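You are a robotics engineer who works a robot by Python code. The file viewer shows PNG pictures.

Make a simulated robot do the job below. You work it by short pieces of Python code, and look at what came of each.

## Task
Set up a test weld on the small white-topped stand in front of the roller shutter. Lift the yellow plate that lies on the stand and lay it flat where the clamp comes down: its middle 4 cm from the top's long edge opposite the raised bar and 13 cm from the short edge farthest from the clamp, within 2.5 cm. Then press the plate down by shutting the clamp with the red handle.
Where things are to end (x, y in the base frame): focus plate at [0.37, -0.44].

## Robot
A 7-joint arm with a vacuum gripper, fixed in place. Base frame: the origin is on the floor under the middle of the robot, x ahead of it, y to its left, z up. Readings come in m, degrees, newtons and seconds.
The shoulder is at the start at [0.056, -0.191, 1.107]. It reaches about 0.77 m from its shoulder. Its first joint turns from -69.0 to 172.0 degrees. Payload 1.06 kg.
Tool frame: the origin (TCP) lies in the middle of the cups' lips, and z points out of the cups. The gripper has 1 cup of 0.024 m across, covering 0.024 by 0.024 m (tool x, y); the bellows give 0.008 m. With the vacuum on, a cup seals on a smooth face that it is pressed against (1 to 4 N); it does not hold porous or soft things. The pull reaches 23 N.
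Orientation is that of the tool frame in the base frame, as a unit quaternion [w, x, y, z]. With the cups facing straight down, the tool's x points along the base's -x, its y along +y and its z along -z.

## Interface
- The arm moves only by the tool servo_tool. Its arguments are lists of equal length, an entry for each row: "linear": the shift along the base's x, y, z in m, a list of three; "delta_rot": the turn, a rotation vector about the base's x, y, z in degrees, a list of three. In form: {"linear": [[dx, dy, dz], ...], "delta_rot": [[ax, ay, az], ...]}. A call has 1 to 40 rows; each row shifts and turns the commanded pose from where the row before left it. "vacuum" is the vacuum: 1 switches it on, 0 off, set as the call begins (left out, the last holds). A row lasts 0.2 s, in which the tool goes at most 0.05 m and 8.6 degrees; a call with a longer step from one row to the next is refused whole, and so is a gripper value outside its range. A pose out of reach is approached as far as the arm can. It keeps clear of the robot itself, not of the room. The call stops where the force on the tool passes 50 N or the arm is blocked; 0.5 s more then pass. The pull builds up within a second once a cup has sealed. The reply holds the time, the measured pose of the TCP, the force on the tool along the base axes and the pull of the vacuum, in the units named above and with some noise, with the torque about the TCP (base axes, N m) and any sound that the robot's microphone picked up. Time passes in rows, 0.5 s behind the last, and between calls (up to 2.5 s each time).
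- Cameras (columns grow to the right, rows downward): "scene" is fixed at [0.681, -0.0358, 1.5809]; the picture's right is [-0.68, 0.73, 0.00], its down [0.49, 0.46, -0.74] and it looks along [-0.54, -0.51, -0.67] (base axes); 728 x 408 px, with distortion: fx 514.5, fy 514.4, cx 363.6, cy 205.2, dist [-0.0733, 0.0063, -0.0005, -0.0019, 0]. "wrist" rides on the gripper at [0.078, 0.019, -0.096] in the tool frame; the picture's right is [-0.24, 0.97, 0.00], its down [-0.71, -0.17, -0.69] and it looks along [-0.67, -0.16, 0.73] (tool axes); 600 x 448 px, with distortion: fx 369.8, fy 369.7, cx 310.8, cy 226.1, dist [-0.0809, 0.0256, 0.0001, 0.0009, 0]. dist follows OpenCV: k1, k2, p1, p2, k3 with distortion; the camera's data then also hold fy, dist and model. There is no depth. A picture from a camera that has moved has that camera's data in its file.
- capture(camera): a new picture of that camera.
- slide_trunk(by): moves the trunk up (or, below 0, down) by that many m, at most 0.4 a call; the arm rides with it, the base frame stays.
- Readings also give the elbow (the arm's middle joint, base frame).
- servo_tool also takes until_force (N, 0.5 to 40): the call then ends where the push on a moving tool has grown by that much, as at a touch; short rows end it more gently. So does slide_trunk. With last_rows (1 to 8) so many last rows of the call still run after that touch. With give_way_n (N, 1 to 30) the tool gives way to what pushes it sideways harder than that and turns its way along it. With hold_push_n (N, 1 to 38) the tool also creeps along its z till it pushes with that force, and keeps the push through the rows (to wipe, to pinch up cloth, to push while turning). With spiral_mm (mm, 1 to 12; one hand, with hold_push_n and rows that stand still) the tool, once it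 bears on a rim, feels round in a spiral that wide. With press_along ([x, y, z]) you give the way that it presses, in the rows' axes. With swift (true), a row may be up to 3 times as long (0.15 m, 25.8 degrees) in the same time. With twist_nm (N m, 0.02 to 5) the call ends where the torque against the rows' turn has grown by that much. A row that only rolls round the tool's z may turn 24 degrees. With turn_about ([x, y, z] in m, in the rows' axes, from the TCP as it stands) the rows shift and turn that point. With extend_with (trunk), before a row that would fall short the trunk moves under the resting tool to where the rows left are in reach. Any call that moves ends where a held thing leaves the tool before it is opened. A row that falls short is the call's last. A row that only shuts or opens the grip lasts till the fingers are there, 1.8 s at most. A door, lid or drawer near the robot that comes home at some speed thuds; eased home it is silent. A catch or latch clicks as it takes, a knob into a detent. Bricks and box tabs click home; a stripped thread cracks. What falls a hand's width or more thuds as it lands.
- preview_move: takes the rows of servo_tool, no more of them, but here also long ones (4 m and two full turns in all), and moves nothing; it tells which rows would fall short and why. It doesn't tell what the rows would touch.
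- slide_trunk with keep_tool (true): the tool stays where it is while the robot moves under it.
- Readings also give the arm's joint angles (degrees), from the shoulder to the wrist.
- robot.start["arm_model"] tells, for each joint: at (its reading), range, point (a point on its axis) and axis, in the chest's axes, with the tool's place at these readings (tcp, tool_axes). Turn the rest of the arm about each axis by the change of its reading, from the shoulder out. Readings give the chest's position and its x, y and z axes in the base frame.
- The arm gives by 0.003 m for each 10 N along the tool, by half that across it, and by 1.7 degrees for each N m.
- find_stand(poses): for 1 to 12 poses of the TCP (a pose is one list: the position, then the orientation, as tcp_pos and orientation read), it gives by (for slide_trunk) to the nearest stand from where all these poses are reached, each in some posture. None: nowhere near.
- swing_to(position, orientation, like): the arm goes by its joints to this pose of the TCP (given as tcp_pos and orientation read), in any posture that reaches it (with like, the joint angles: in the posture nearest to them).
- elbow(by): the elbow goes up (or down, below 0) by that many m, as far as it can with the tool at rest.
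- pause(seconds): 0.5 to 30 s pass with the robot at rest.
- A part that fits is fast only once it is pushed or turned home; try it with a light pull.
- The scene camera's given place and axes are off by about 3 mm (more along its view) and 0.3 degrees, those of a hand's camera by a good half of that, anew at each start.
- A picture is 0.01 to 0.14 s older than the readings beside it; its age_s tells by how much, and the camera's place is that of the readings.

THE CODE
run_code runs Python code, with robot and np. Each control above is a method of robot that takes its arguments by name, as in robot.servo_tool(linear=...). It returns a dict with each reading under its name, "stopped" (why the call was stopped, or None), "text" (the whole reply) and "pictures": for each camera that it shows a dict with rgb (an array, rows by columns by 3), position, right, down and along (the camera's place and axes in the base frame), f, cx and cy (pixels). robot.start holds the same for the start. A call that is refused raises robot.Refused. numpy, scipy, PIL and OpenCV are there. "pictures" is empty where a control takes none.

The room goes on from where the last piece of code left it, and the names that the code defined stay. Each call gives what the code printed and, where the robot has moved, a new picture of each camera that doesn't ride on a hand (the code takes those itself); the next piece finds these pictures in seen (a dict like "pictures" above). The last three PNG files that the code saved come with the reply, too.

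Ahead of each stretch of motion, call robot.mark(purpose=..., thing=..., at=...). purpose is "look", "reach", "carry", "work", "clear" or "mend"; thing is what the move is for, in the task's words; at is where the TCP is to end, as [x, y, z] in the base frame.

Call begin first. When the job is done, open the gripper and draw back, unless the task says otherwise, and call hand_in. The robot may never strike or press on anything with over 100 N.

Request:
begin()

```text
The code runs in /workdir/runs/start0.
time_s: 0.0
tcp_pos: [0.1955, -0.2741, 1.2704]
orientation: [0.0, 0.0, 1.0, 0.0]
force: [-0.3, -0.6, -0.6]
wrist_torque: [-0.01, 0.0, 0.01]
pull: 0.1
joint angles: [51.1, 134.3, 14.1, 103.2, -34.8, 115.2, -158.7]
elbow: [-0.0138, -0.4033, 1.3158]
trunk travel left (down, up): [-0.4, 0.092]
chest position: [0.0367, 0.0005, 1.1151]
chest axes: [[0.9067, -0.0002, -0.4217], [0.0002, 1.0, 0.0], [0.4217, -0.0001, 0.9067]]
at 0 s; pictures: scene
```

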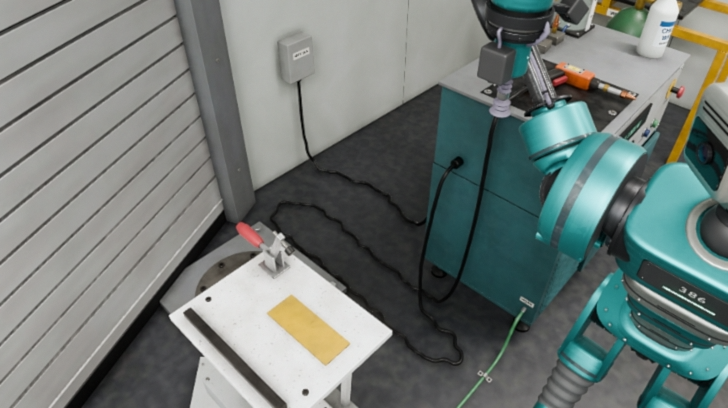

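```python
import json
from PIL import Image
for k,v in robot.start.items():
    if k!='pictures': print(k, v)
print(robot.start['pictures'].keys())
s=robot.capture(camera='scene'); w=robot.capture(camera='wrist')
for r in (s,w):
    print(r['text'])
    for k,p in r['pictures'].items():
        print(k,{a:b for a,b in p.items() if a!='rgb'})
S=s['pictures']['scene']; W=w['pictures']['wrist']
Image.fromarray(S['rgb']).crop((150,200,410,408)).resize((1300,1040),Image.LANCZOS).save('s.png')
Image.fromarray(W['rgb']).resize((1200,896),Image.LANCZOS).save('w.png')
```

```text
stopped None
text time_s: 0.0
tcp_pos: [0.1955, -0.2741, 1.2704]
orientation: [0.0, 0.0, 1.0, 0.0]
force: [-0.3, -0.6, -0.6]
wrist_torque: [-0.01, 0.0, 0.01]
pull: 0.1
joint angles: [51.1, 134.3, 14.1, 103.2, -34.8, 115.2, -158.7]
elbow: [-0.0138, -0.4033, 1.3158]
trunk travel left (down, up): [-0.4, 0.092]
chest position: [0.0367, 0.0005, 1.1151]
chest axes: [[0.9067, -0.0002, -0.4217], [0.0002, 1.0, 0.0], [0.4217, -0.0001, 0.9067]]
time_s 0.0
tcp_pos [0.1955, -0.2741, 1.2704]
orientation [0.0, 0.0, 1.0, 0.0]
force [-0.3, -0.6, -0.6]
wrist_torque [-0.01, 0.0, 0.01]
pull 0.1
joint angles [51.1, 134.3, 14.1, 103.2, -34.8, 115.2, -158.7]
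elbow [-0.0138, -0.4033, 1.3158]
trunk travel left (down, up) [-0.4, 0.092]
chest position [0.0367, 0.0005, 1.1151]
chest axes [[0.9067, -0.0002, -0.4217], [0.0002, 1.0, 0.0], [0.4217, -0.0001, 0.9067]]
arm_model {'at': [51.06, 134.27, 14.11, 103.16, -34.78, 115.16, -158.67], 'range': [[-66.0, 170.0], [-23.0, 147.0], [-147.0, 147.0], [2.0, 144.0], [-164.0, 164.0], [-115.0, 115.0], [-172.0, 172.0]], 'point': [[0.02, -0.1244, 0.0], [0.02, -0.1914, 0.0], [-0.0291, -0.2562, 0.0397], [-0.1302, -0.4025, 0.1571], [-0.0901, -0.3921, 0.2411], [0.001, -0.2745, 0.3724], [0.0242, -0.2745, 0.3226]], 'axis': [[0.0, -1.0, 0.0], [-0.6285, 0.0, -0.7778], [-0.543, -0.716, 0.4387], [-0.6934, 0.677, 0.2467], [0.5849, 0.3288, 0.7415], [-0.3294, 0.9317, -0.1532], [0.4222, 0.0002, -0.9065]], 'slides': [False, False, False, False, False, False, False], 'tcp': [0.0783, -0.2745, 0.2065], 'tool_axes': [[-0.9065, 0.0004, -0.4222], [0.0003, 1.0, 0.0003], [0.4222, 0.0002, -0.9065]]}
dict_keys(['scene', 'wrist'])
taken
scene {'position': array([ 0.681 , -0.0358,  1.5809]), 'right': array([-0.683 ,  0.7304,  0.    ]), 'down': array([ 0.4892,  0.4575, -0.7426]), 'along': array([-0.5424, -0.5072, -0.6697]), 'f': 514.5, 'cx': 363.6, 'cy': 205.2, 'fy': 514.4, 'dist': array([-0.0733,  0.0063, -0.0005, -0.0019,  0.    ]), 'model': 'radial', 'age_s': 0.048}
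taken
wrist {'position': array([ 0.1166, -0.2556,  1.3656]), 'right': array([ 2.359e-01,  9.718e-01, -3.000e-04]), 'down': array([ 0.7081, -0.1717,  0.6849]), 'along': array([ 0.6655, -0.1618, -0.7287]), 'f': 369.8, 'cx': 310.8, 'cy': 226.1, 'fy': 369.7, 'dist': array([-0.0809,  0.0256,  0.0001,  0.0009,  0.    ]), 'model': 'radial', 'age_s': 0.034}
at 0 s; pictures: s.png, w.png
```

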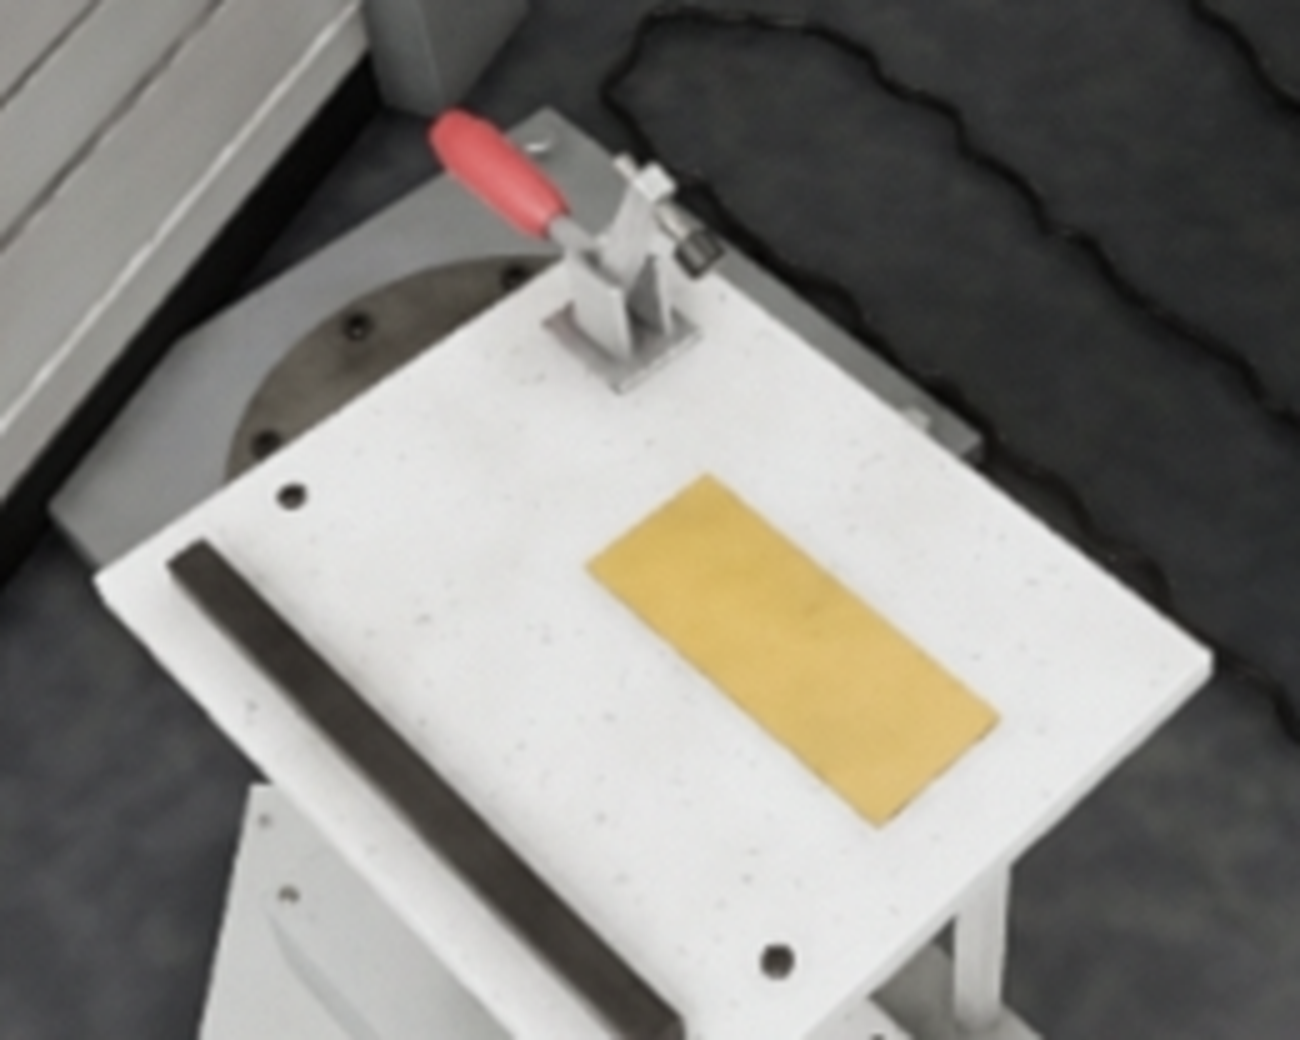

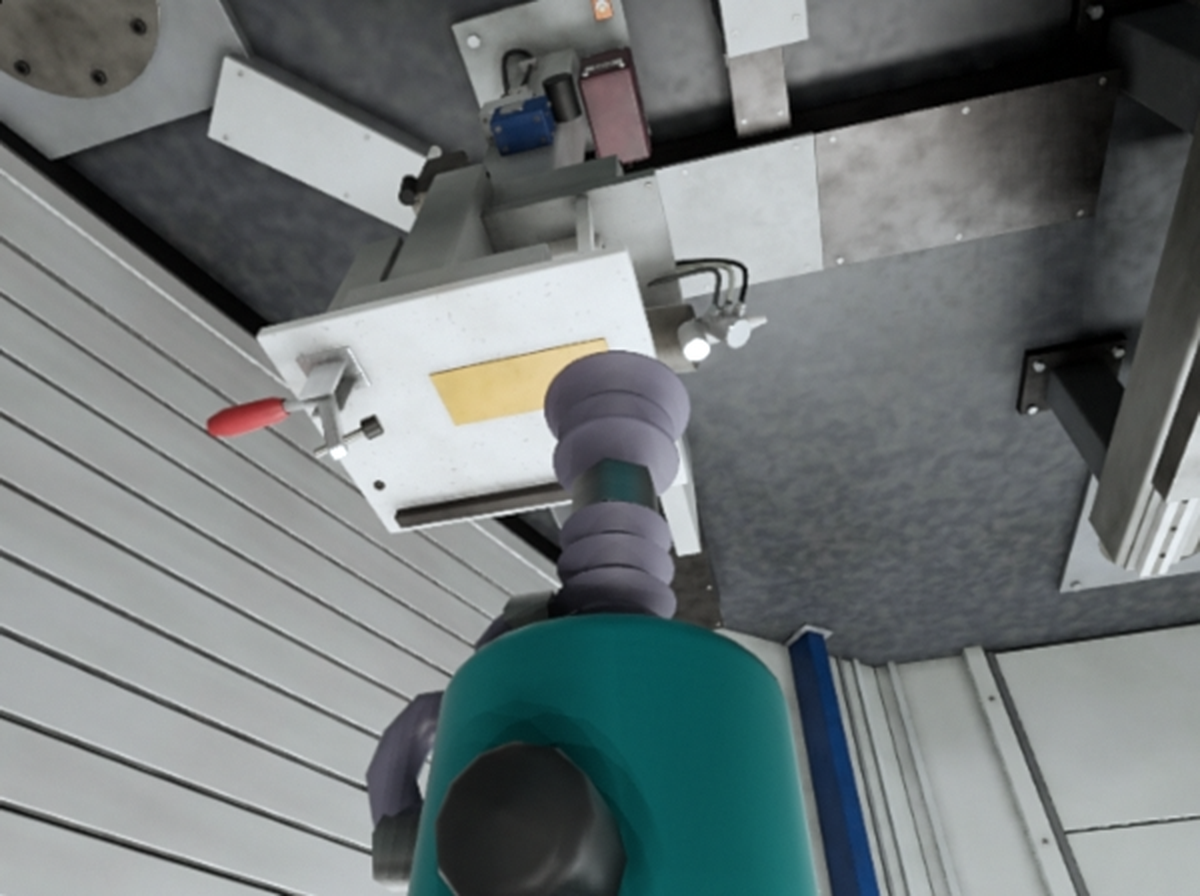

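```python
import cv2
from PIL import ImageDraw
def avg(cam,n=8):
    ps=[robot.capture(camera=cam)['pictures'][cam] for _ in range(n)]
    P=dict(ps[-1]); P['rgb']=np.clip(np.mean([p['rgb'].astype(float) for p in ps],0)+.5,0,255).astype(np.uint8)
    for k in ('position','right','down','along'): P[k]=np.mean([p[k] for p in ps],0)
    return P
def KK(P): return np.array([[P['f'],0,P['cx']],[0,P['fy'],P['cy']],[0,0,1.]])
def RR(P): return np.array([P['right'],P['down'],P['along']])
def ray(P,uv):
    n=cv2.undistortPoints(np.array(uv,float).reshape(-1,1,2),KK(P),np.array(P['dist'],float)).reshape(2)
    d=RR(P).T@np.array([n[0],n[1],1]); return d/np.linalg.norm(d)
def proj(P,X):
    X=np.atleast_2d(np.array(X,float)); c=(X-P['position'])@RR(P).T
    return cv2.projectPoints(c,np.zeros(3),np.zeros(3),KK(P),np.array(P['dist'],float))[0].reshape(-1,2)
def onz(P,uv,z):
    d=ray(P,uv); return P['position']+d*(z-P['position'][2])/d[2]
def tri(obs):
    A=np.zeros((3,3));b=np.zeros(3)
    for P,uv in obs:
        d=ray(P,uv);M=np.eye(3)-np.outer(d,d);A+=M;b+=M@P['position']
    X=np.linalg.solve(A,b)
    return X,[np.round(proj(P,X)[0]-uv,1) for P,uv in obs]
def crop(P,box,sc,name,pts=None,step=10):
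    x0,y0,x1,y1=box
    im=Image.fromarray(P['rgb']).crop(box).resize(((x1-x0)*sc,(y1-y0)*sc),Image.BICUBIC)
    d=ImageDraw.Draw(im)
    for x in range((x0+step-1)//step*step,x1,step):
        X=(x-x0+.5)*sc; d.line([(X,0),(X,8)],fill=(0,0,255)); d.text((X+2,8),str(x),fill=(0,0,255))
    for y in range((y0+step-1)//step*step,y1,step):
        Y=(y-y0+.5)*sc; d.line([(0,Y),(8,Y)],fill=(0,0,255)); d.text((10,Y-5),str(y),fill=(0,0,255))
    if pts is not None:
        for u,v in pts:
            X=(u-x0+.5)*sc;Y=(v-y0+.5)*sc
            d.ellipse([X-3,Y-3,X+3,Y+3],outline=(0,200,0),width=2)
    im.save(name)
S0=avg('scene');W0=avg('wrist')
crop(S0,(225,210,315,290),12,'s.png')
crop(W0,(95,150,215,275),8,'w.png')
crop(W0,(95,110,355,280),5,'w2.png')
```

```text
at 0 s; pictures: s.png, w.png, w2.png
```

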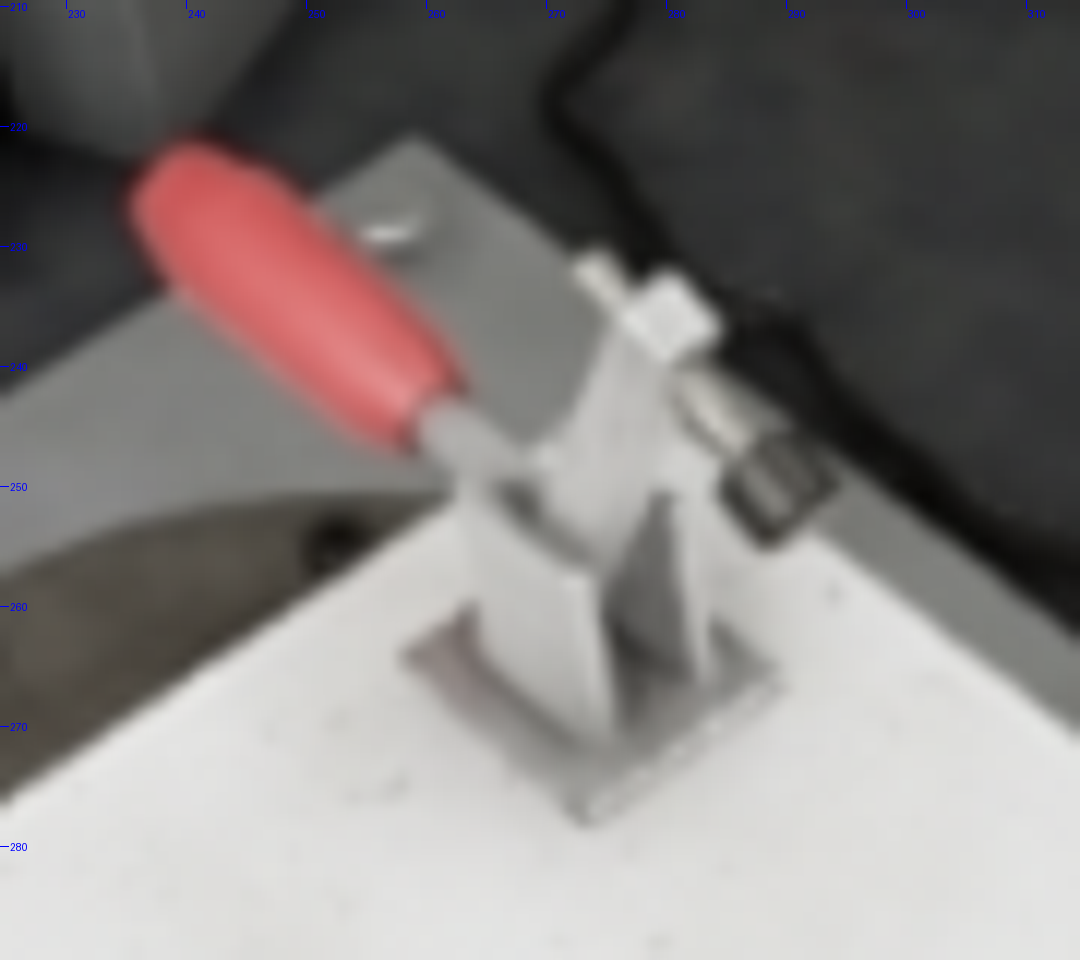

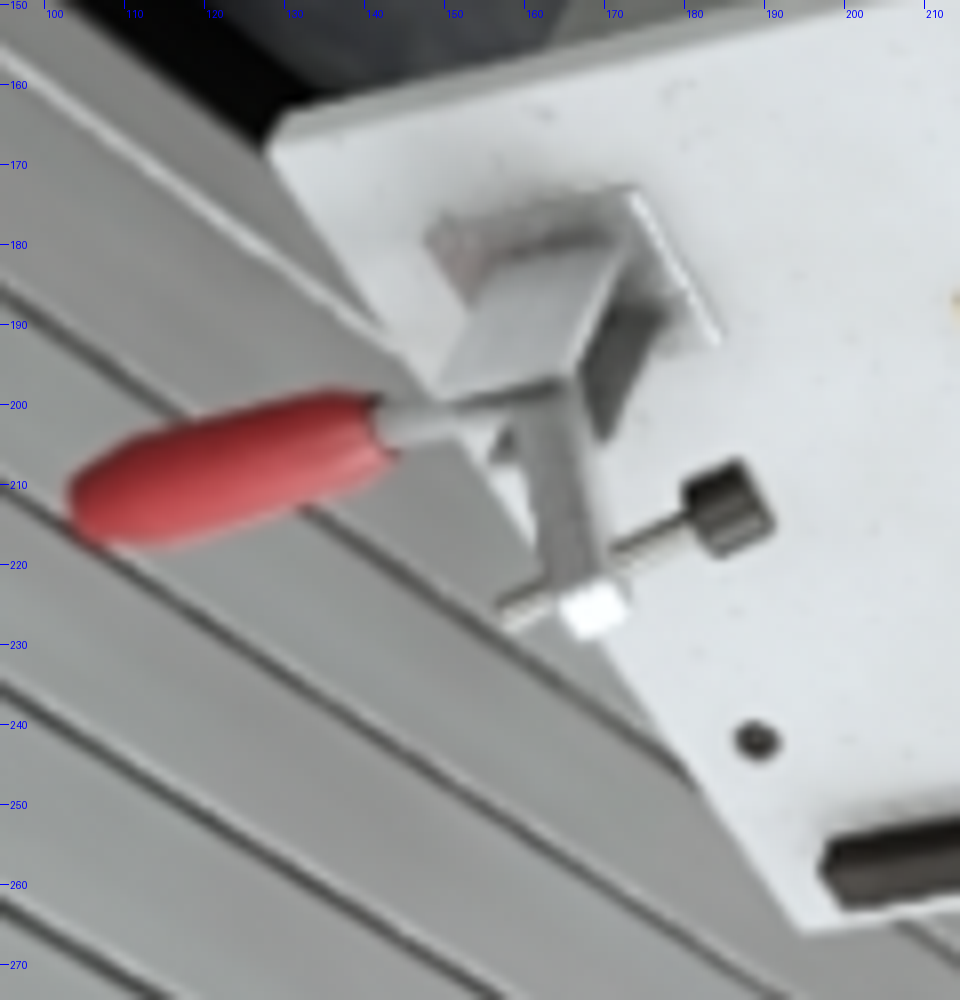

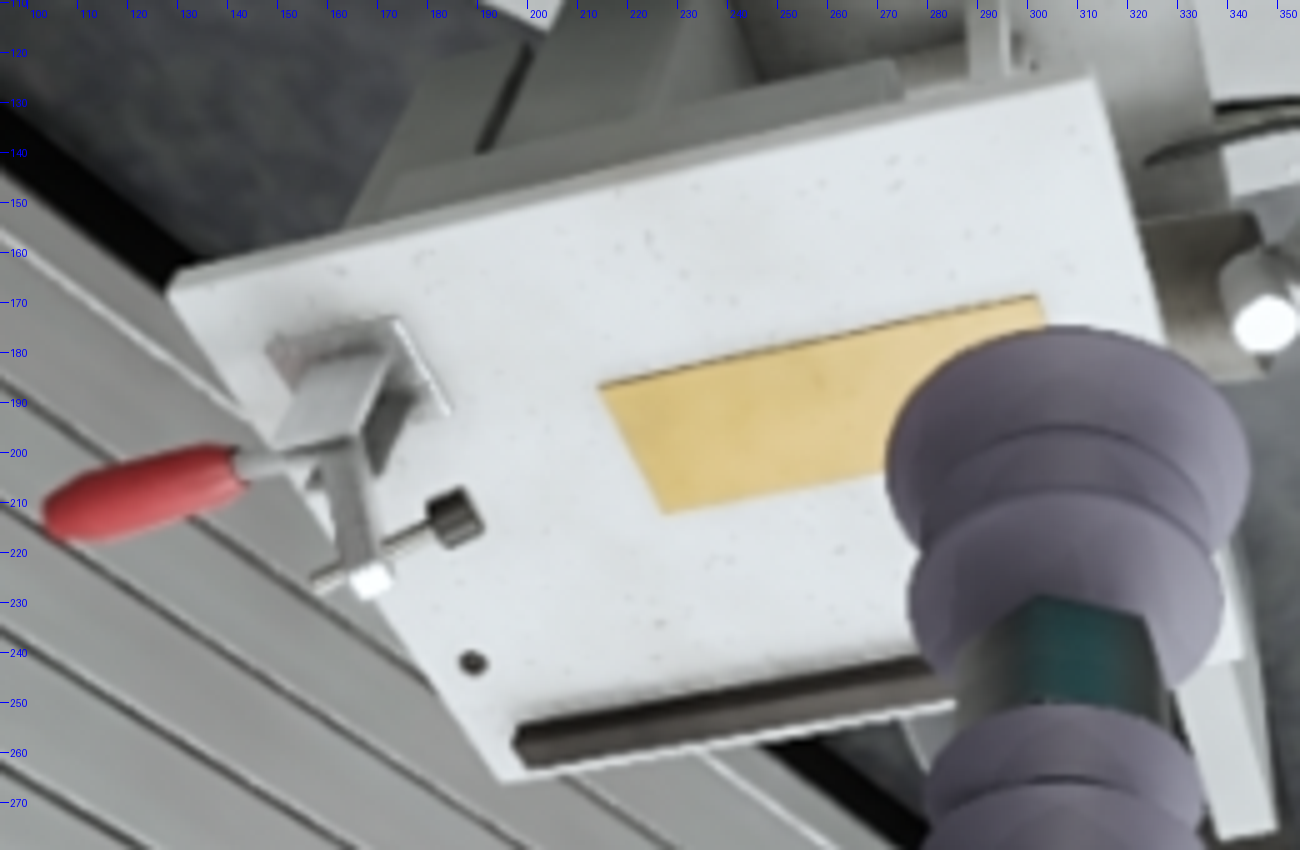

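```python
def sc(x,y): return (150+x/5-.5,200+y/5-.5)
pts={
'hole':(sc(291,496),(189.1,242)),
'corner far bar':(sc(94,580),(194.8,266)),
'corner near +y':(sc(1213,655),(313.2,126.8)),
'plate a':(sc(707,473),(214,186.8)),
'plate b':(sc(585,568),(227.5,212.5)),
'plate c':(sc(1001,717),(302,169)),
'handle tip':((237.8,223.7),(103.8,213.3)),
'handle root':((261,244.3),(142,202.7)),
'pad':((289.2,250.3),(185.5,213)),
'arm end':((280.3,236),(168.6,225.6)),
'spindle top':((273.8,231.3),(157.2,226.6)),
'base corner -x+y':((289.8,265.8),(173.6,173.6)),
'base corner +x+y':((273.3,277),(184.6,192.5)),
'cheek -x top +y':((280.5,247),(165.5,196.8)),
'cheek +x top +y':((273.5,257),(170,205)),
}
T={}
for k,(a,b) in pts.items():
    X,e=tri([(S0,a),(W0,b)]);T[k]=X;print(k,X.round(4),e)
```

```text
hole [ 0.4877 -0.5495  0.9441] [array([-1. , -1.2]), array([ 1.2, -0.9])]
corner far bar [ 0.5472 -0.5684  0.9421] [array([-1.1, -1.4]), array([ 1.3, -1. ])]
corner near +y [ 0.3359 -0.3039  0.9426] [array([-1.4, -0.8]), array([ 1.6, -1. ])]
plate a [ 0.3928 -0.4629  0.9438] [array([-1.2, -1.2]), array([ 1.5, -1.1])]
plate b [ 0.4423 -0.4621  0.9446] [array([-1.3, -1.4]), array([ 1.5, -1.1])]
plate c [ 0.3938 -0.3337  0.9438] [array([-1.1, -0.8]), array([ 1.2, -0.8])]
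handle tip [ 0.3727 -0.6159  0.9817] [array([-0.9, -1.4]), array([ 1.7, -1.2])]
handle root [ 0.3728 -0.5557  0.9753] [array([-1.2, -1.7]), array([ 2. , -1.4])]
pad [ 0.3735 -0.4779  1.0179] [array([-1.1, -1.4]), array([ 1.7, -1.3])]
arm end [ 0.3734 -0.4957  1.0364] [array([-1.2, -1.6]), array([ 2. , -1.5])]
spindle top [ 0.3728 -0.5118  1.0348] [array([-1.2, -1.6]), array([ 2. , -1.4])]
base corner -x+y [ 0.3564 -0.5073  0.9458] [array([-1.2, -1.3]), array([ 1.7, -1.2])]
base corner +x+y [ 0.3905 -0.5078  0.9462] [array([-1. , -1.2]), array([ 1.4, -1. ])]
cheek -x top +y [ 0.3635 -0.5122  0.9896] [array([-0.1, -0.1]), array([ 0.1, -0.1])]
cheek +x top +y [ 0.3806 -0.5135  0.983 ] [array([-1.5, -1.8]), array([ 2.3, -1.6])]
at 0 s; pictures: none, as the robot has not moved
```

```python
for n,uv in {'shutter bottom a':(226,218),'shutter bottom b':(75,405),'wall a':(255,190),'wall b':(438,86),'wheel1':(438,277),'wheel2':(524,333)}.items():
    print(n,onz(S0,uv,0).round(3))
for z in (0.7,0.8,0.9,1.0): print(z,onz(S0,(440,82),z).round(3),onz(S0,(430,258),0.08).round(3))
tcp=np.array(robot.start['tcp_pos'])
pp=proj(S0,[tcp+[0,0,h] for h in np.arange(0,0.2,0.02)])
print(pp.round(1))
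crop(S0,(455,0,605,160),7,'s.png',pts=pp)
crop(S0,(160,260,400,408),5,'s2.png')
Image.fromarray(S0['rgb']).resize((1456,816),Image.LANCZOS).save('s3.png')
```

```text
shutter bottom a [-0.116 -1.625  0.   ]
shutter bottom b [ 0.762 -1.254  0.   ]
wall a [-0.326 -1.684  0.   ]
wall b [-1.725 -1.651  0.   ]
wheel1 [-0.49  -0.724  0.   ]
wheel2 [-0.491 -0.333  0.   ]
0.7 [-0.688 -0.948  0.7  ] [-0.487 -0.771  0.08 ]
0.8 [-0.532 -0.844  0.8  ] [-0.487 -0.771  0.08 ]
0.9 [-0.377 -0.741  0.9  ] [-0.487 -0.771  0.08 ]
1.0 [-0.221 -0.637  1.   ] [-0.487 -0.771  0.08 ]
[[499.2 105.3]
 [502.1  90.1]
 [505.2  74.1]
 [508.4  57.5]
 [511.7  40.1]
 [515.1  21.9]
 [518.7   3. ]
 [522.4 -16.9]
 [526.2 -37.7]
 [530.2 -59.4]]
at 0 s; pictures: s.png, s2.png, s3.png
```

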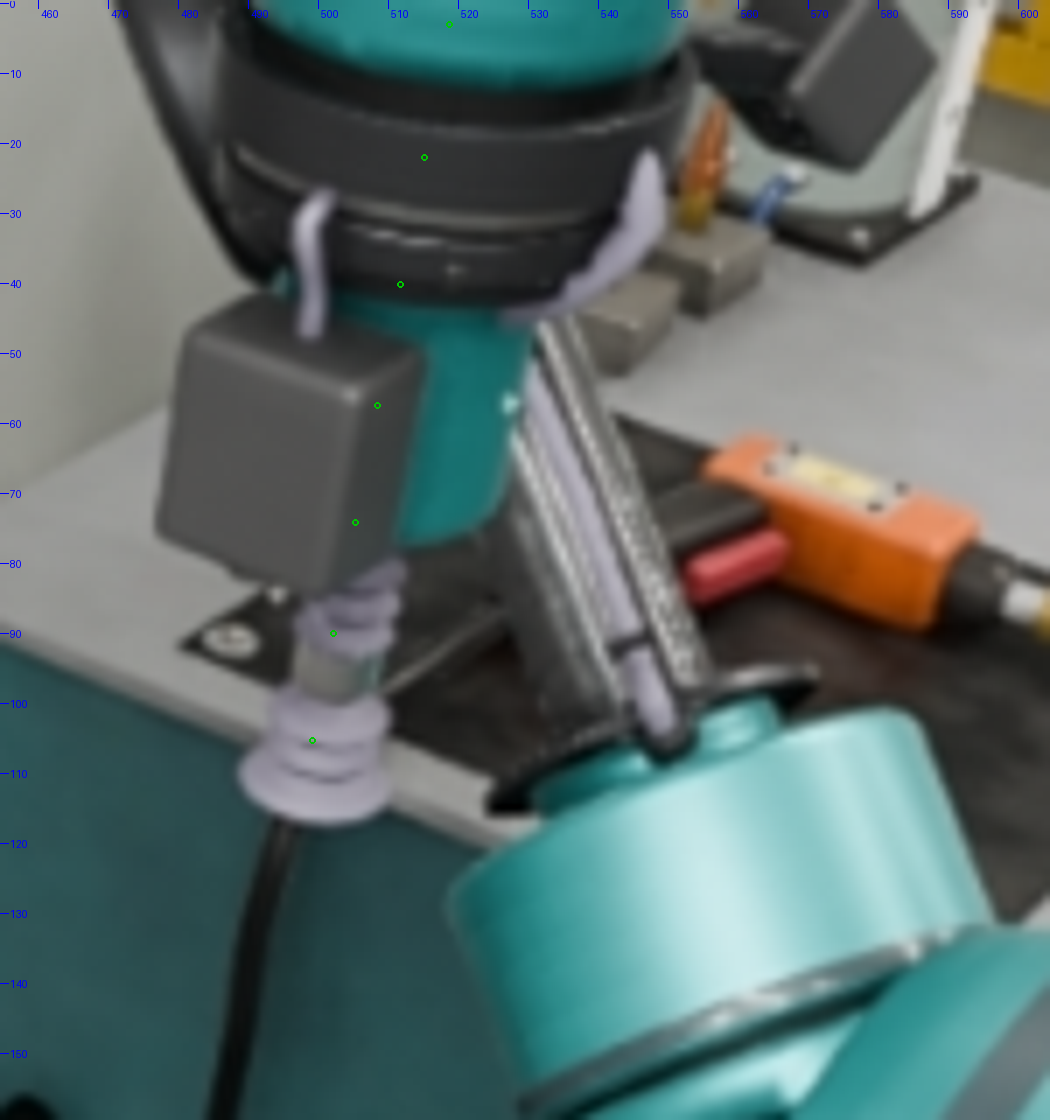

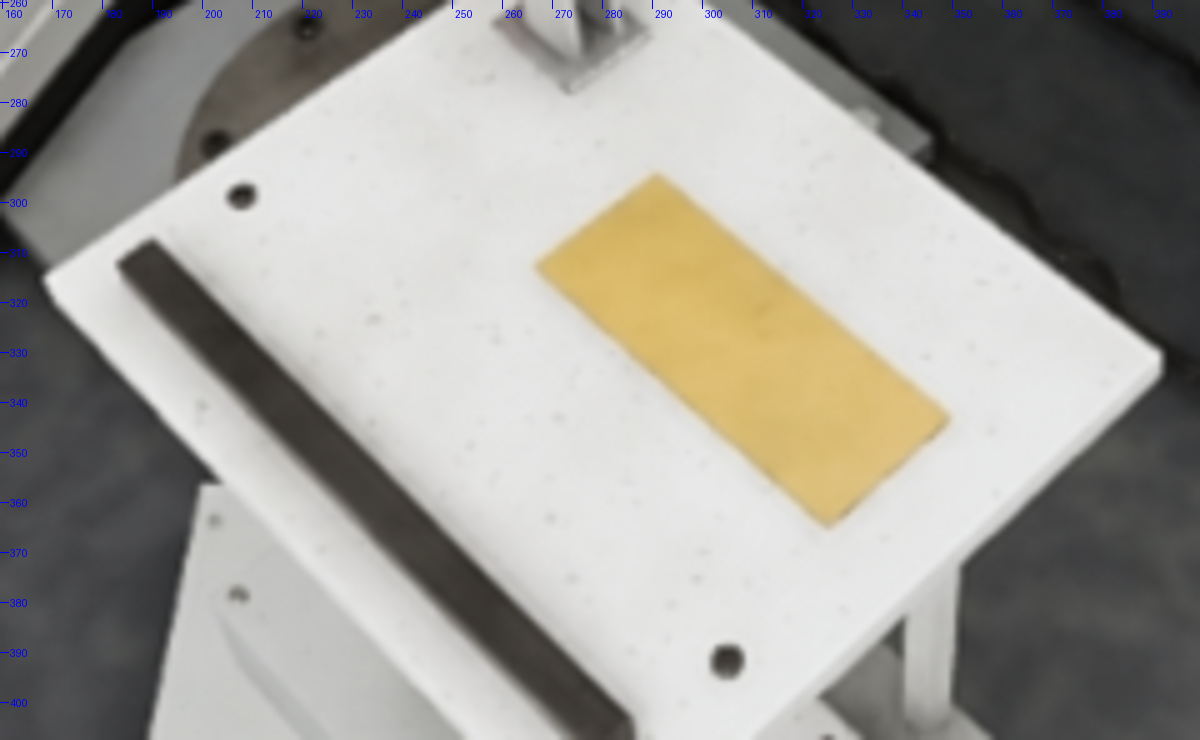

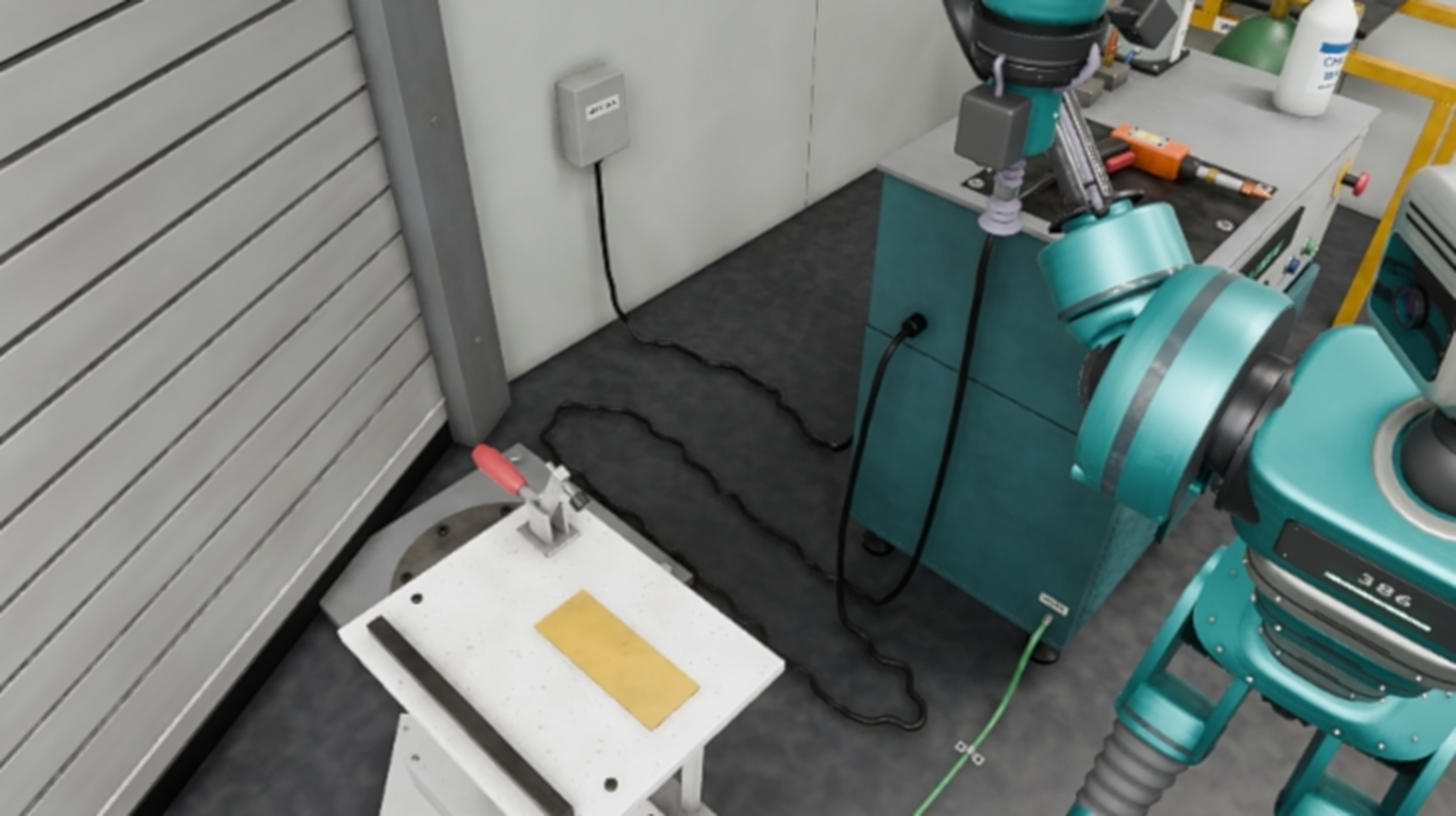

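```python
from scipy.optimize import least_squares
from scipy.spatial.transform import Rotation as Rot
def adj(P,p):
    Q=dict(P);R=Rot.from_rotvec(p[3:]).as_matrix()
    Q['position']=P['position']+p[:3]
    for k in ('right','down','along'):Q[k]=R@P[k]
    return Q
names=[k for k in pts if not k.startswith('cheek -x')]
def res(x):
    S=adj(S0,x[:6]);W=adj(W0,x[6:12]);X=x[12:].reshape(-1,3)
    r=[x[:3]/.003,x[3:6]/np.radians(.3),x[6:9]/.0016,x[9:12]/np.radians(.17)]
    r+=[(proj(S,X)-[pts[k][0] for k in names]).ravel()/.5,(proj(W,X)-[pts[k][1] for k in names]).ravel()/.5]
    r+=[(proj(S,tcp)[0]-[499.5,109.3])/1.2,(proj(W,tcp)[0]-[308.3,203])/np.array([1,2])]
    D=dict(zip(names,X))
    r+=[np.array([D[k][2]-D['hole'][2] for k in ('corner far bar','corner near +y')])/.001]
    return np.concatenate(r)
sol=least_squares(res,np.r_[np.zeros(12),np.concatenate([T[k] for k in names])],x_scale=.003)
print(sol.cost,sol.x[:3],np.degrees(sol.x[3:6]),sol.x[6:9],np.degrees(sol.x[9:12]))
cS=sol.x[:6]; S1=adj(S0,cS);W1=adj(W0,sol.x[6:12])
T1=dict(zip(names,sol.x[12:].reshape(-1,3)))
for k in names: print(k,T1[k].round(4))
zt=T1['hole'][2]
pc=np.array([onz(S1,uv,zt+.001) for uv in (sc(707,473),sc(585,568),sc(878,829),sc(1001,717))]);print(pc.round(4),pc.mean(0))
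print('corner',onz(W1,(127.8,168.3),zt))
```

```text
5.015583572609707 [-0.00047096 -0.00083036  0.00170715] [-0.21613315  0.16542702  0.05474437] [0.00139366 0.00107233 0.00057791] [ 0.03559782 -0.05863268  0.02047503]
hole [ 0.4869 -0.5482  0.9494]
corner far bar [ 0.5459 -0.5662  0.9488]
corner near +y [ 0.3354 -0.3039  0.9495]
plate a [ 0.3923 -0.4616  0.9502]
plate b [ 0.4414 -0.4609  0.9508]
plate c [ 0.3929 -0.3334  0.9503]
handle tip [ 0.3727 -0.6139  0.9874]
handle root [ 0.3726 -0.554   0.9813]
pad [ 0.3732 -0.4767  1.0234]
arm end [ 0.3732 -0.4944  1.0416]
spindle top [ 0.3726 -0.5104  1.0401]
base corner -x+y [ 0.3562 -0.5057  0.9523]
base corner +x+y [ 0.39   -0.5062  0.9526]
cheek +x top +y [ 0.3803 -0.5121  0.9889]
[[ 0.3924 -0.4616  0.9504]
 [ 0.4413 -0.4609  0.9504]
 [ 0.4419 -0.3333  0.9504]
 [ 0.393  -0.3337  0.9504]] [ 0.41711712 -0.39737662  0.95042338]
corner [ 0.33384417 -0.56561657  0.94942338]
at 0 s; pictures: none, as the robot has not moved
```

```python
def q2R(q): return Rot.from_quat([q[1],q[2],q[3],q[0]])
def R2q(R): x,y,z,w=R.as_quat(); return [w,x,y,z]
Rdown=q2R([0,0,1,0])
def rows(poses):
    lin=[];rot=[]
    for (p0,R0),(p1,R1) in zip(poses[:-1],poses[1:]):
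        lin.append((np.array(p1)-np.array(p0)).tolist()); rot.append(np.degrees((R1*R0.inv()).as_rotvec()).tolist())
    return dict(linear=lin,delta_rot=rot)
def Rt(tilt,yaw=0): # tilt from straight down toward +x, then yaw about z
    return Rot.from_euler('z',yaw,degrees=True)*Rot.from_euler('y',-tilt,degrees=True)*Rdown
piv=np.array([0.373,-0.5255,0.978])
for tilt,yaw in ((45,0),(60,0),(75,0),(90,0),(60,-20)):
    R=Rt(tilt,yaw); 
    ps=[(tcp,Rdown),([.417,-.39,1.0],Rdown),([.417,-.39,.951],Rdown),([.373,-.428,.951],Rdown),([.33,-.42,1.03],Rdown),([.30,-.6,1.0],R)]
    for th in (-10,10,30,55):
        ps.append((piv+0.075*np.array([0,-np.cos(np.radians(th)),np.sin(np.radians(th))])+R.apply([0,0,.018]),R))
    print(tilt,yaw,R.apply([0,0,1]).round(2)); r=robot.preview_move(**rows(ps)); print(r['text'])
print(r.keys())
```

```text
45 0 [ 0.71  0.   -0.71]
would fall short: row 3, 5, 6, 7, 8, 9 (row 3: joint 7 at its end (1 is at the shoulder); short by 0.007 m and 0.0 degrees; another posture of the arm reaches the last pose; with extend_with the robot looks for a place from which the rows are in reach)
60 0 [ 0.87  0.   -0.5 ]
would fall short: row 3, 5, 6, 7, 8, 9 (row 3: joint 7 at its end (1 is at the shoulder); short by 0.007 m and 0.0 degrees; another posture of the arm reaches the last pose; with extend_with the robot looks for a place from which the rows are in reach)
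75 0 [ 0.97  0.   -0.26]
would fall short: row 3, 5, 6, 7, 8, 9 (row 3: joint 7 at its end (1 is at the shoulder); short by 0.007 m and 0.0 degrees; another posture of the arm reaches the last pose; with extend_with the robot looks for a place from which the rows are in reach)
90 0 [ 1.  0. -0.]
would fall short: row 3, 5, 6, 7, 8, 9 (row 3: joint 7 at its end (1 is at the shoulder); short by 0.007 m and 0.0 degrees; another posture of the arm reaches the last pose; with extend_with the robot looks for a place from which the rows are in reach)
60 -20 [ 0.81 -0.3  -0.5 ]
would fall short: row 3, 5, 6, 7, 8 (row 3: joint 7 at its end (1 is at the shoulder); short by 0.007 m and 0.0 degrees; another posture of the arm reaches the last pose; with extend_with the robot looks for a place from which the rows are in reach)
dict_keys(['stopped', 'text', 'would fall short', 'pictures'])
at 0 s; pictures: scene
```

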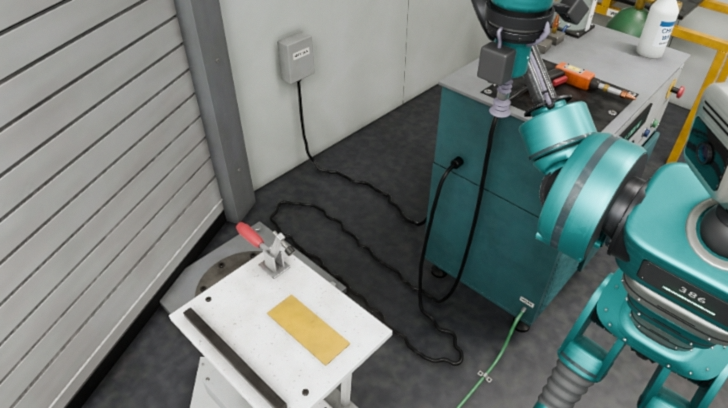

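```python
def Rt(tilt,yaw=0,roll=0): # tilt from straight down toward +x, yaw about base z, roll about the tool's z
    return Rot.from_euler('z',yaw,degrees=True)*Rot.from_euler('y',-tilt,degrees=True)*Rdown*Rot.from_euler('z',roll,degrees=True)
def hd(th): return np.array([0,-np.cos(np.radians(th)),np.sin(np.radians(th))])
for y0 in (15,30):
  for tilt,yaw,roll in ((45,0,30),(45,0,60),(45,0,90),(60,0,30),(60,0,60),(60,0,90),(60,-20,30),(60,-20,60),(60,-20,90),(75,-20,90),(45,-20,30)):
    R=Rt(tilt,yaw,roll); R0=Rt(0,0,y0)
    ps=[(tcp,Rdown),([.417,-.39,1.0],R0),([.417,-.39,.951],R0),([.373,-.428,.951],R0),([.33,-.42,1.03],R0),([.30,-.6,1.0],R)]
    for th in (-10,10,30,55):
        ps.append((piv+0.075*hd(th)+R.apply([0,0,.018]),R))
    r=robot.preview_move(**rows(ps)); print(y0,tilt,yaw,roll,r['text'][:170])
```

```text
15 45 0 30 would fall short: row 5, 6, 7, 8, 9 (row 5: joint 7 at its end (1 is at the shoulder); short by 0.079 m and 20.0 degrees; another posture of the arm reaches the last pose
15 45 0 60 every row is in reach
15 45 0 90 every row is in reach
15 60 0 30 would fall short: row 5, 6, 7, 8, 9 (row 5: joint 7 at its end (1 is at the shoulder); short by 0.091 m and 30.0 degrees; another posture of the arm reaches the last pose
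15 60 0 60 every row is in reach
15 60 0 90 every row is in reach
15 60 -20 30 every row is in reach
15 60 -20 60 every row is in reach
15 60 -20 90 every row is in reach
15 75 -20 90 every row is in reach
15 45 -20 30 every row is in reach
30 45 0 30 would fall short: row 5, 6, 7, 8, 9 (row 5: joint 7 at its end (1 is at the shoulder); short by 0.05 m and 13.0 degrees; another posture of the arm reaches the last pose;
30 45 0 60 every row is in reach
30 45 0 90 every row is in reach
30 60 0 30 would fall short: row 5, 6, 7, 8, 9 (row 5: joint 7 at its end (1 is at the shoulder); short by 0.062 m and 20.0 degrees; another posture of the arm reaches the last pose
30 60 0 60 every row is in reach
30 60 0 90 every row is in reach
30 60 -20 30 every row is in reach
30 60 -20 60 every row is in reach
30 60 -20 90 every row is in reach
30 75 -20 90 every row is in reach
30 45 -20 30 every row is in reach
at 0 s; pictures: scene
```

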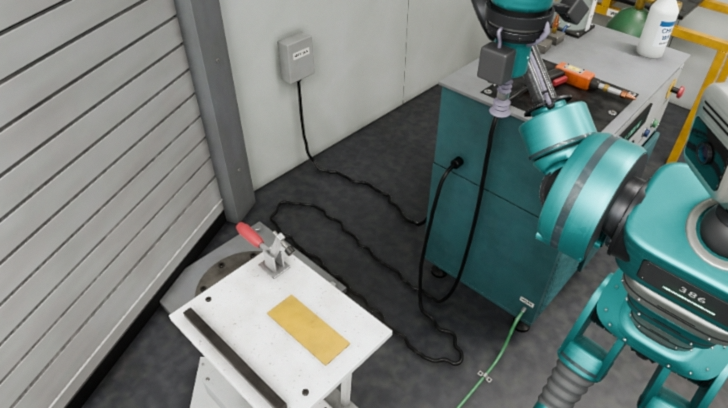

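```python
from scipy.spatial.transform import Slerp
from math import comb
cmd=[tcp.copy(),Rdown]
def bez(C,n=400):
    C=np.array(C,float);m=len(C)-1;t=np.linspace(0,1,n)[:,None]
    return sum(comb(m,i)*t**i*(1-t)**(m-i)*C[i] for i in range(m+1))
def path(C,R0,R1,n,rspan=(0,1)):
    B=bez(C);s=np.r_[0,np.cumsum(np.linalg.norm(np.diff(B,axis=0),axis=1))];s/=s[-1]
    t=np.linspace(0,1,n+1);u=0.25*t+0.75*(3*t**2-2*t**3)
    sl=Slerp([0,1],Rot.concatenate([R0,R1]))
    return [(np.array([np.interp(a,s,B[:,i]) for i in range(3)]),sl(float(np.clip((a-rspan[0])/(rspan[1]-rspan[0]),0,1)))) for a in u]
def chk(ps):
    r=rows(ps);print(len(r['linear']),'rows, max',np.linalg.norm(r['linear'],axis=1).max().round(4),np.linalg.norm(r['delta_rot'],axis=1).max().round(1),robot.preview_move(**r)['text']);return r
Rp=Rt(0,0,20)
hov=np.array([0.417,-0.390,0.985])
ps=path([tcp,[0.33,-0.33,1.20],[0.417,-0.39,1.10],hov],Rdown,Rp,13,(0,.85))
rw=chk(ps)
robot.mark(purpose='reach',thing='yellow plate',at=[0.417,-0.390,0.951])
r=robot.servo_tool(**rw,vacuum=0);print(r['text'])
W2=avg('wrist');S2=adj(avg('scene'),cS)
crop(W2,(0,0,600,448),2,'w.png',pts=proj(W2,np.r_[pc,list(T1.values())]),step=50)
crop(S2,(200,150,420,380),5,'s.png',pts=proj(S2,[r['tcp_pos']]))
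```

```text
13 rows, max 0.0421 2.5 every row is in reach
time_s: 3.0
tcp_pos: [0.4161, -0.3908, 0.9846]
orientation: [-0.001, 0.175, 0.985, 0.0]
force: [-0.1, -0.7, 0.5]
wrist_torque: [0.03, 0.02, 0.01]
pull: 0.1
joint angles: [0.1, 123.8, 5.2, 89.9, -57.3, 69.8, -156.8]
elbow: [0.1543, -0.4415, 1.2484]
joints allow a turn about the tool's z of: [350.0, -20.0]
trunk travel left (down, up): [-0.4, 0.092]
chest position: [0.0379, 0.0007, 1.1156]
chest axes: [[0.9072, 0.0, -0.4207], [0.0, 1.0, 0.0001], [0.4207, 0.0, 0.9072]]
at 3 s; pictures: scene, w.png, s.png
```

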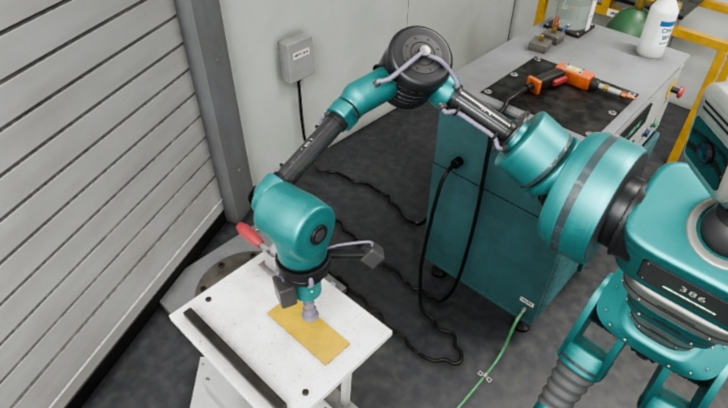

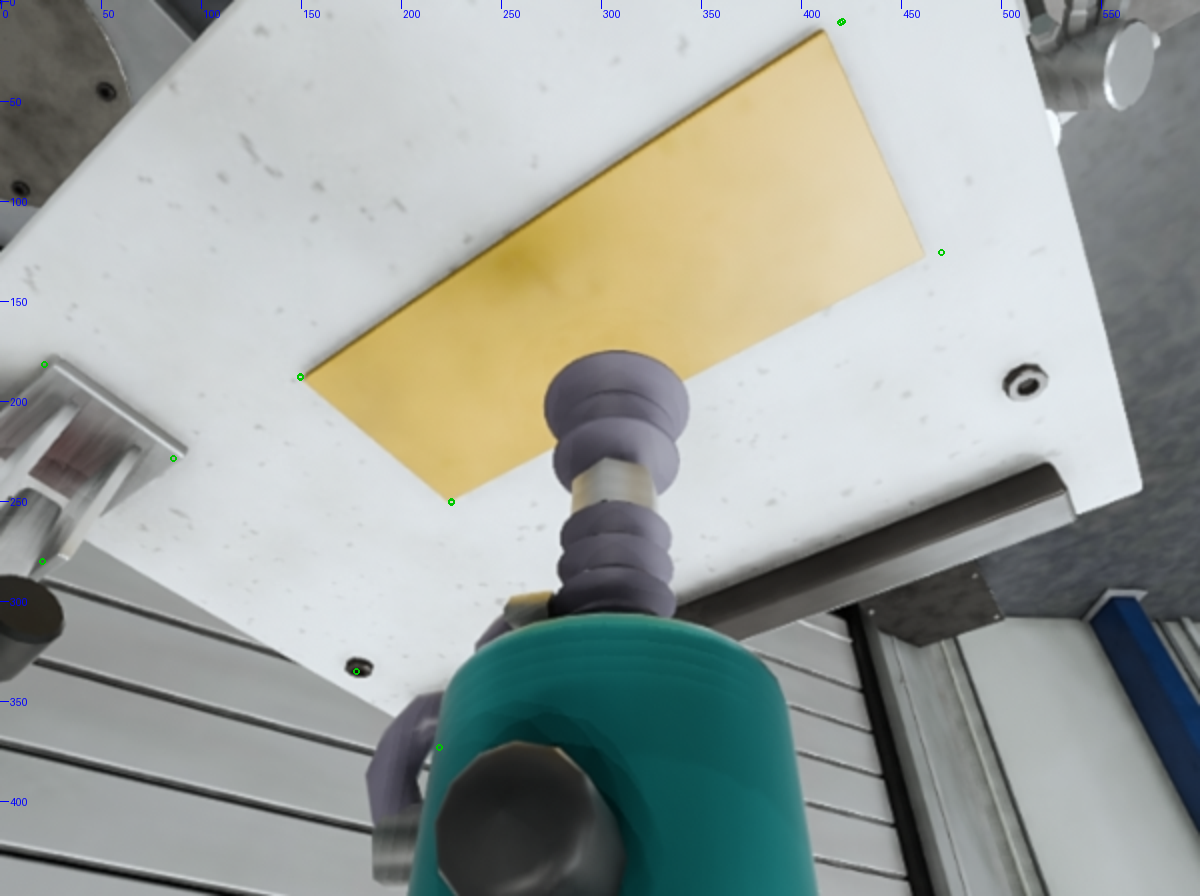

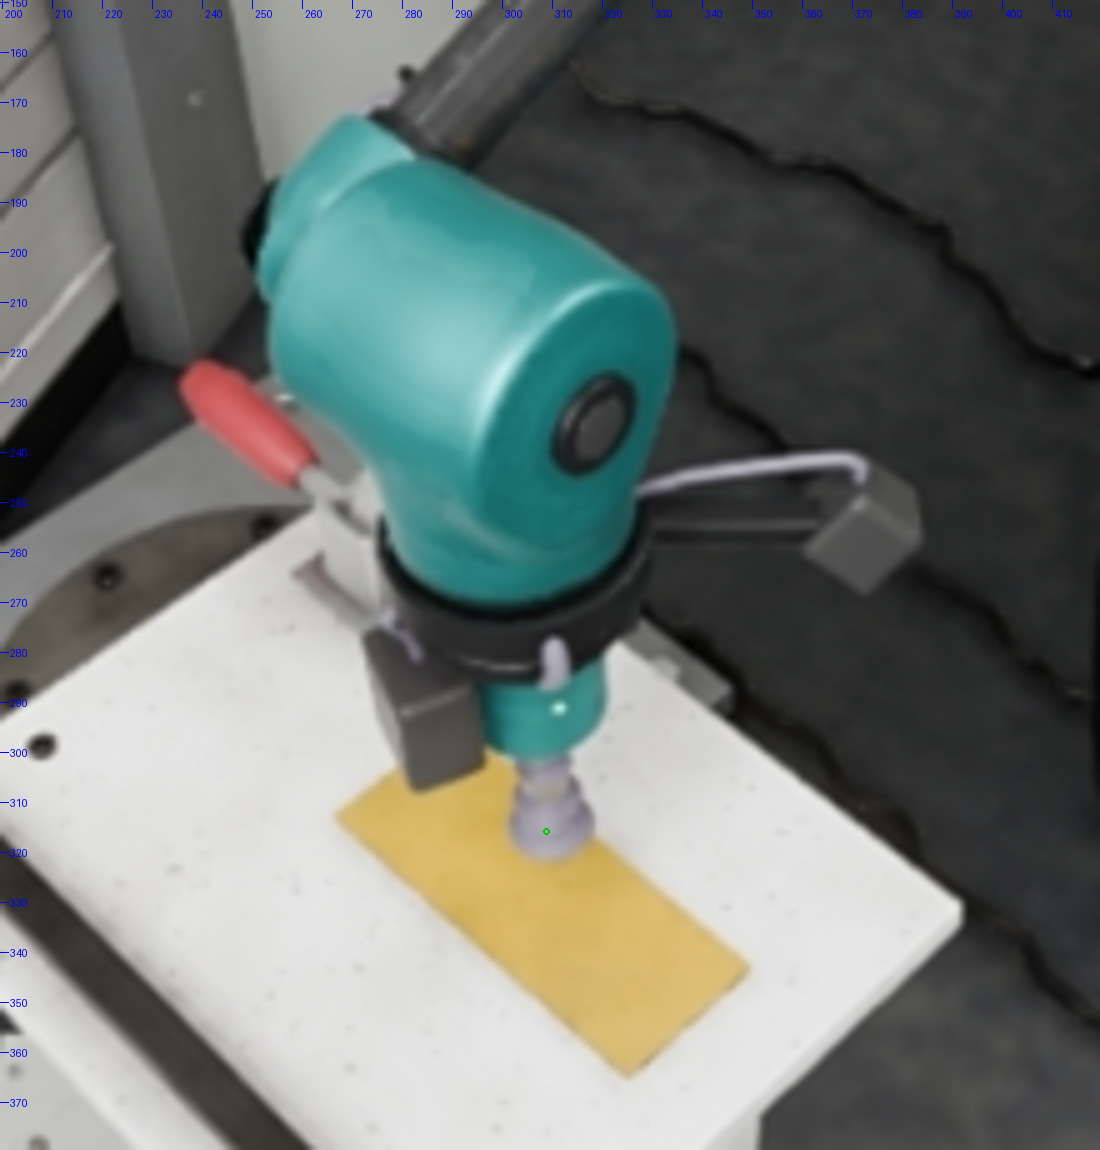

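```python
r_h=r
obs={k:{'S':v[0],'W0':v[1]} for k,v in pts.items() if k in names}
def w2(x,y): return (x/2-.5,y/2-.5)
obs['plate d']={'S':sc(878,829),'W2':w2(926,256)}
obs['hole2']={'S':(304.9,391.6),'W2':w2(1026,382)}
obs['hole']['W2']=w2(359,667);obs['plate a']['W2']=w2(303,378);obs['plate b']['W2']=w2(449,498);obs['plate c']['W2']=w2(823,31)
obs['base corner -x+y']['W2']=w2(55,358);obs['base corner +x+y']['W2']=w2(186,450)
nm=list(obs)
def cams(x):
    # one mount error for the wrist camera, in its own axes
    out={'S':adj(S0,x[:6])}
    for n,P in (('W0',W0),('W2',W2)): out[n]=wadj(P,x[6:12])
    return out
def wadj(P,c): M=RR(P).T; return adj(P,np.r_[M@c[:3],M@c[3:]])
def res(x):
    C=cams(x);X=x[12:].reshape(-1,3);D=dict(zip(nm,X))
    r=[x[:3]/.003,x[3:6]/np.radians(.3),x[6:9]/.0016,x[9:12]/np.radians(.17)]
    for k in nm:
        for c,uv in obs[k].items(): r.append((proj(C[c],D[k])[0]-uv)/(1.5 if c=='W2' else .5))
    r+=[(proj(C['S'],tcp)[0]-[499.5,109.3])/1.5,(proj(C['S'],r_h['tcp_pos'])[0]-[309.7,315])/1.,(proj(C['W0'],tcp)[0]-[308.3,203])/np.array([1,2])]
    r+=[np.array([D[k][2]-D['hole'][2] for k in ('corner far bar','corner near +y','hole2')])/.001]
    return np.concatenate(r)
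sol=least_squares(res,np.r_[np.zeros(12),np.concatenate([T1.get(k,np.array([.45,-.33,.95])) for k in nm])],x_scale=.003)
print(sol.cost,sol.x[:3],np.degrees(sol.x[3:6]),sol.x[6:9],np.degrees(sol.x[9:12]))
cS=sol.x[:6];cW=sol.x[6:12];C=cams(sol.x);S1=C['S'];T2=dict(zip(nm,sol.x[12:].reshape(-1,3)))
for k in nm: print(k,T2[k].round(4))
pc=np.array([T2['plate '+c] for c in 'abcd']);print('mid',pc.mean(0))
def intool(P,p,R):
    Q=dict(P);Q['position']=R.inv().apply(P['position']-p)
    for k in ('right','down','along'):Q[k]=R.inv().apply(P[k])
    return Q
A=intool(S1,tcp,Rdown);B=intool(S1,np.array(r_h['tcp_pos']),q2R(r_h['orientation']))
for n,a,b in (('bottom outer +y',(499,86),(282.3,308)),('top outer +y',(504.5,56),(280,292)),('top outer -y',(481,47),(272.5,277.5))):
    print(n,tri([(A,a),(B,b)]))
    for xx in (-.035,-.04,-.045):
        d=ray(A,a);print('  ',(A['position']+d*(xx-A['position'][0])/d[0]).round(4))
```

```text
12.56461432476849 [0.00134666 0.00106707 0.00438262] [-0.22389787 -0.00745412  0.1764836 ] [ 0.00126566  0.00098504 -0.00139714] [-0.09742334  0.0569637   0.00438344]
hole [ 0.4903 -0.551   0.9467]
corner far bar [ 0.5496 -0.5692  0.9459]
corner near +y [ 0.3369 -0.3044  0.9465]
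plate a [ 0.3948 -0.4639  0.9473]
plate b [ 0.4441 -0.4631  0.9477]
plate c [ 0.3951 -0.3347  0.9468]
handle tip [ 0.3749 -0.6179  0.9841]
handle root [ 0.3747 -0.5574  0.978 ]
pad [ 0.3752 -0.4791  1.0207]
arm end [ 0.3752 -0.497   1.0392]
spindle top [ 0.3746 -0.5132  1.0376]
base corner -x+y [ 0.358  -0.5086  0.9482]
base corner +x+y [ 0.3927 -0.5089  0.9482]
cheek +x top +y [ 0.3824 -0.515   0.9858]
plate d [ 0.4446 -0.3343  0.9478]
hole2 [ 0.4902 -0.3251  0.9472]
mid [ 0.41962356 -0.39902853  0.94739856]
bottom outer +y (array([-0.04037077,  0.01212033, -0.0518218 ]), [array([-0.6, -0.9]), array([0.3, 0.7])])
   [-0.035   0.0103 -0.048 ]
   [-0.04    0.0128 -0.051 ]
   [-0.045   0.0154 -0.0539]
top outer +y (array([-0.03954937,  0.01198253, -0.08508511]), [array([-0.5, -0.6]), array([0.3, 0.5])])
   [-0.035   0.0103 -0.0823]
   [-0.04    0.0128 -0.0849]
   [-0.045   0.0154 -0.0874]
top outer -y (array([-0.0402271 , -0.01534965, -0.08560789]), [array([-0.1, -0.2]), array([0. , 0.1])])
   [-0.035  -0.0182 -0.0828]
   [-0.04   -0.0154 -0.0854]
   [-0.045  -0.0125 -0.088 ]
at 3 s; pictures: none, as the robot has not moved
```

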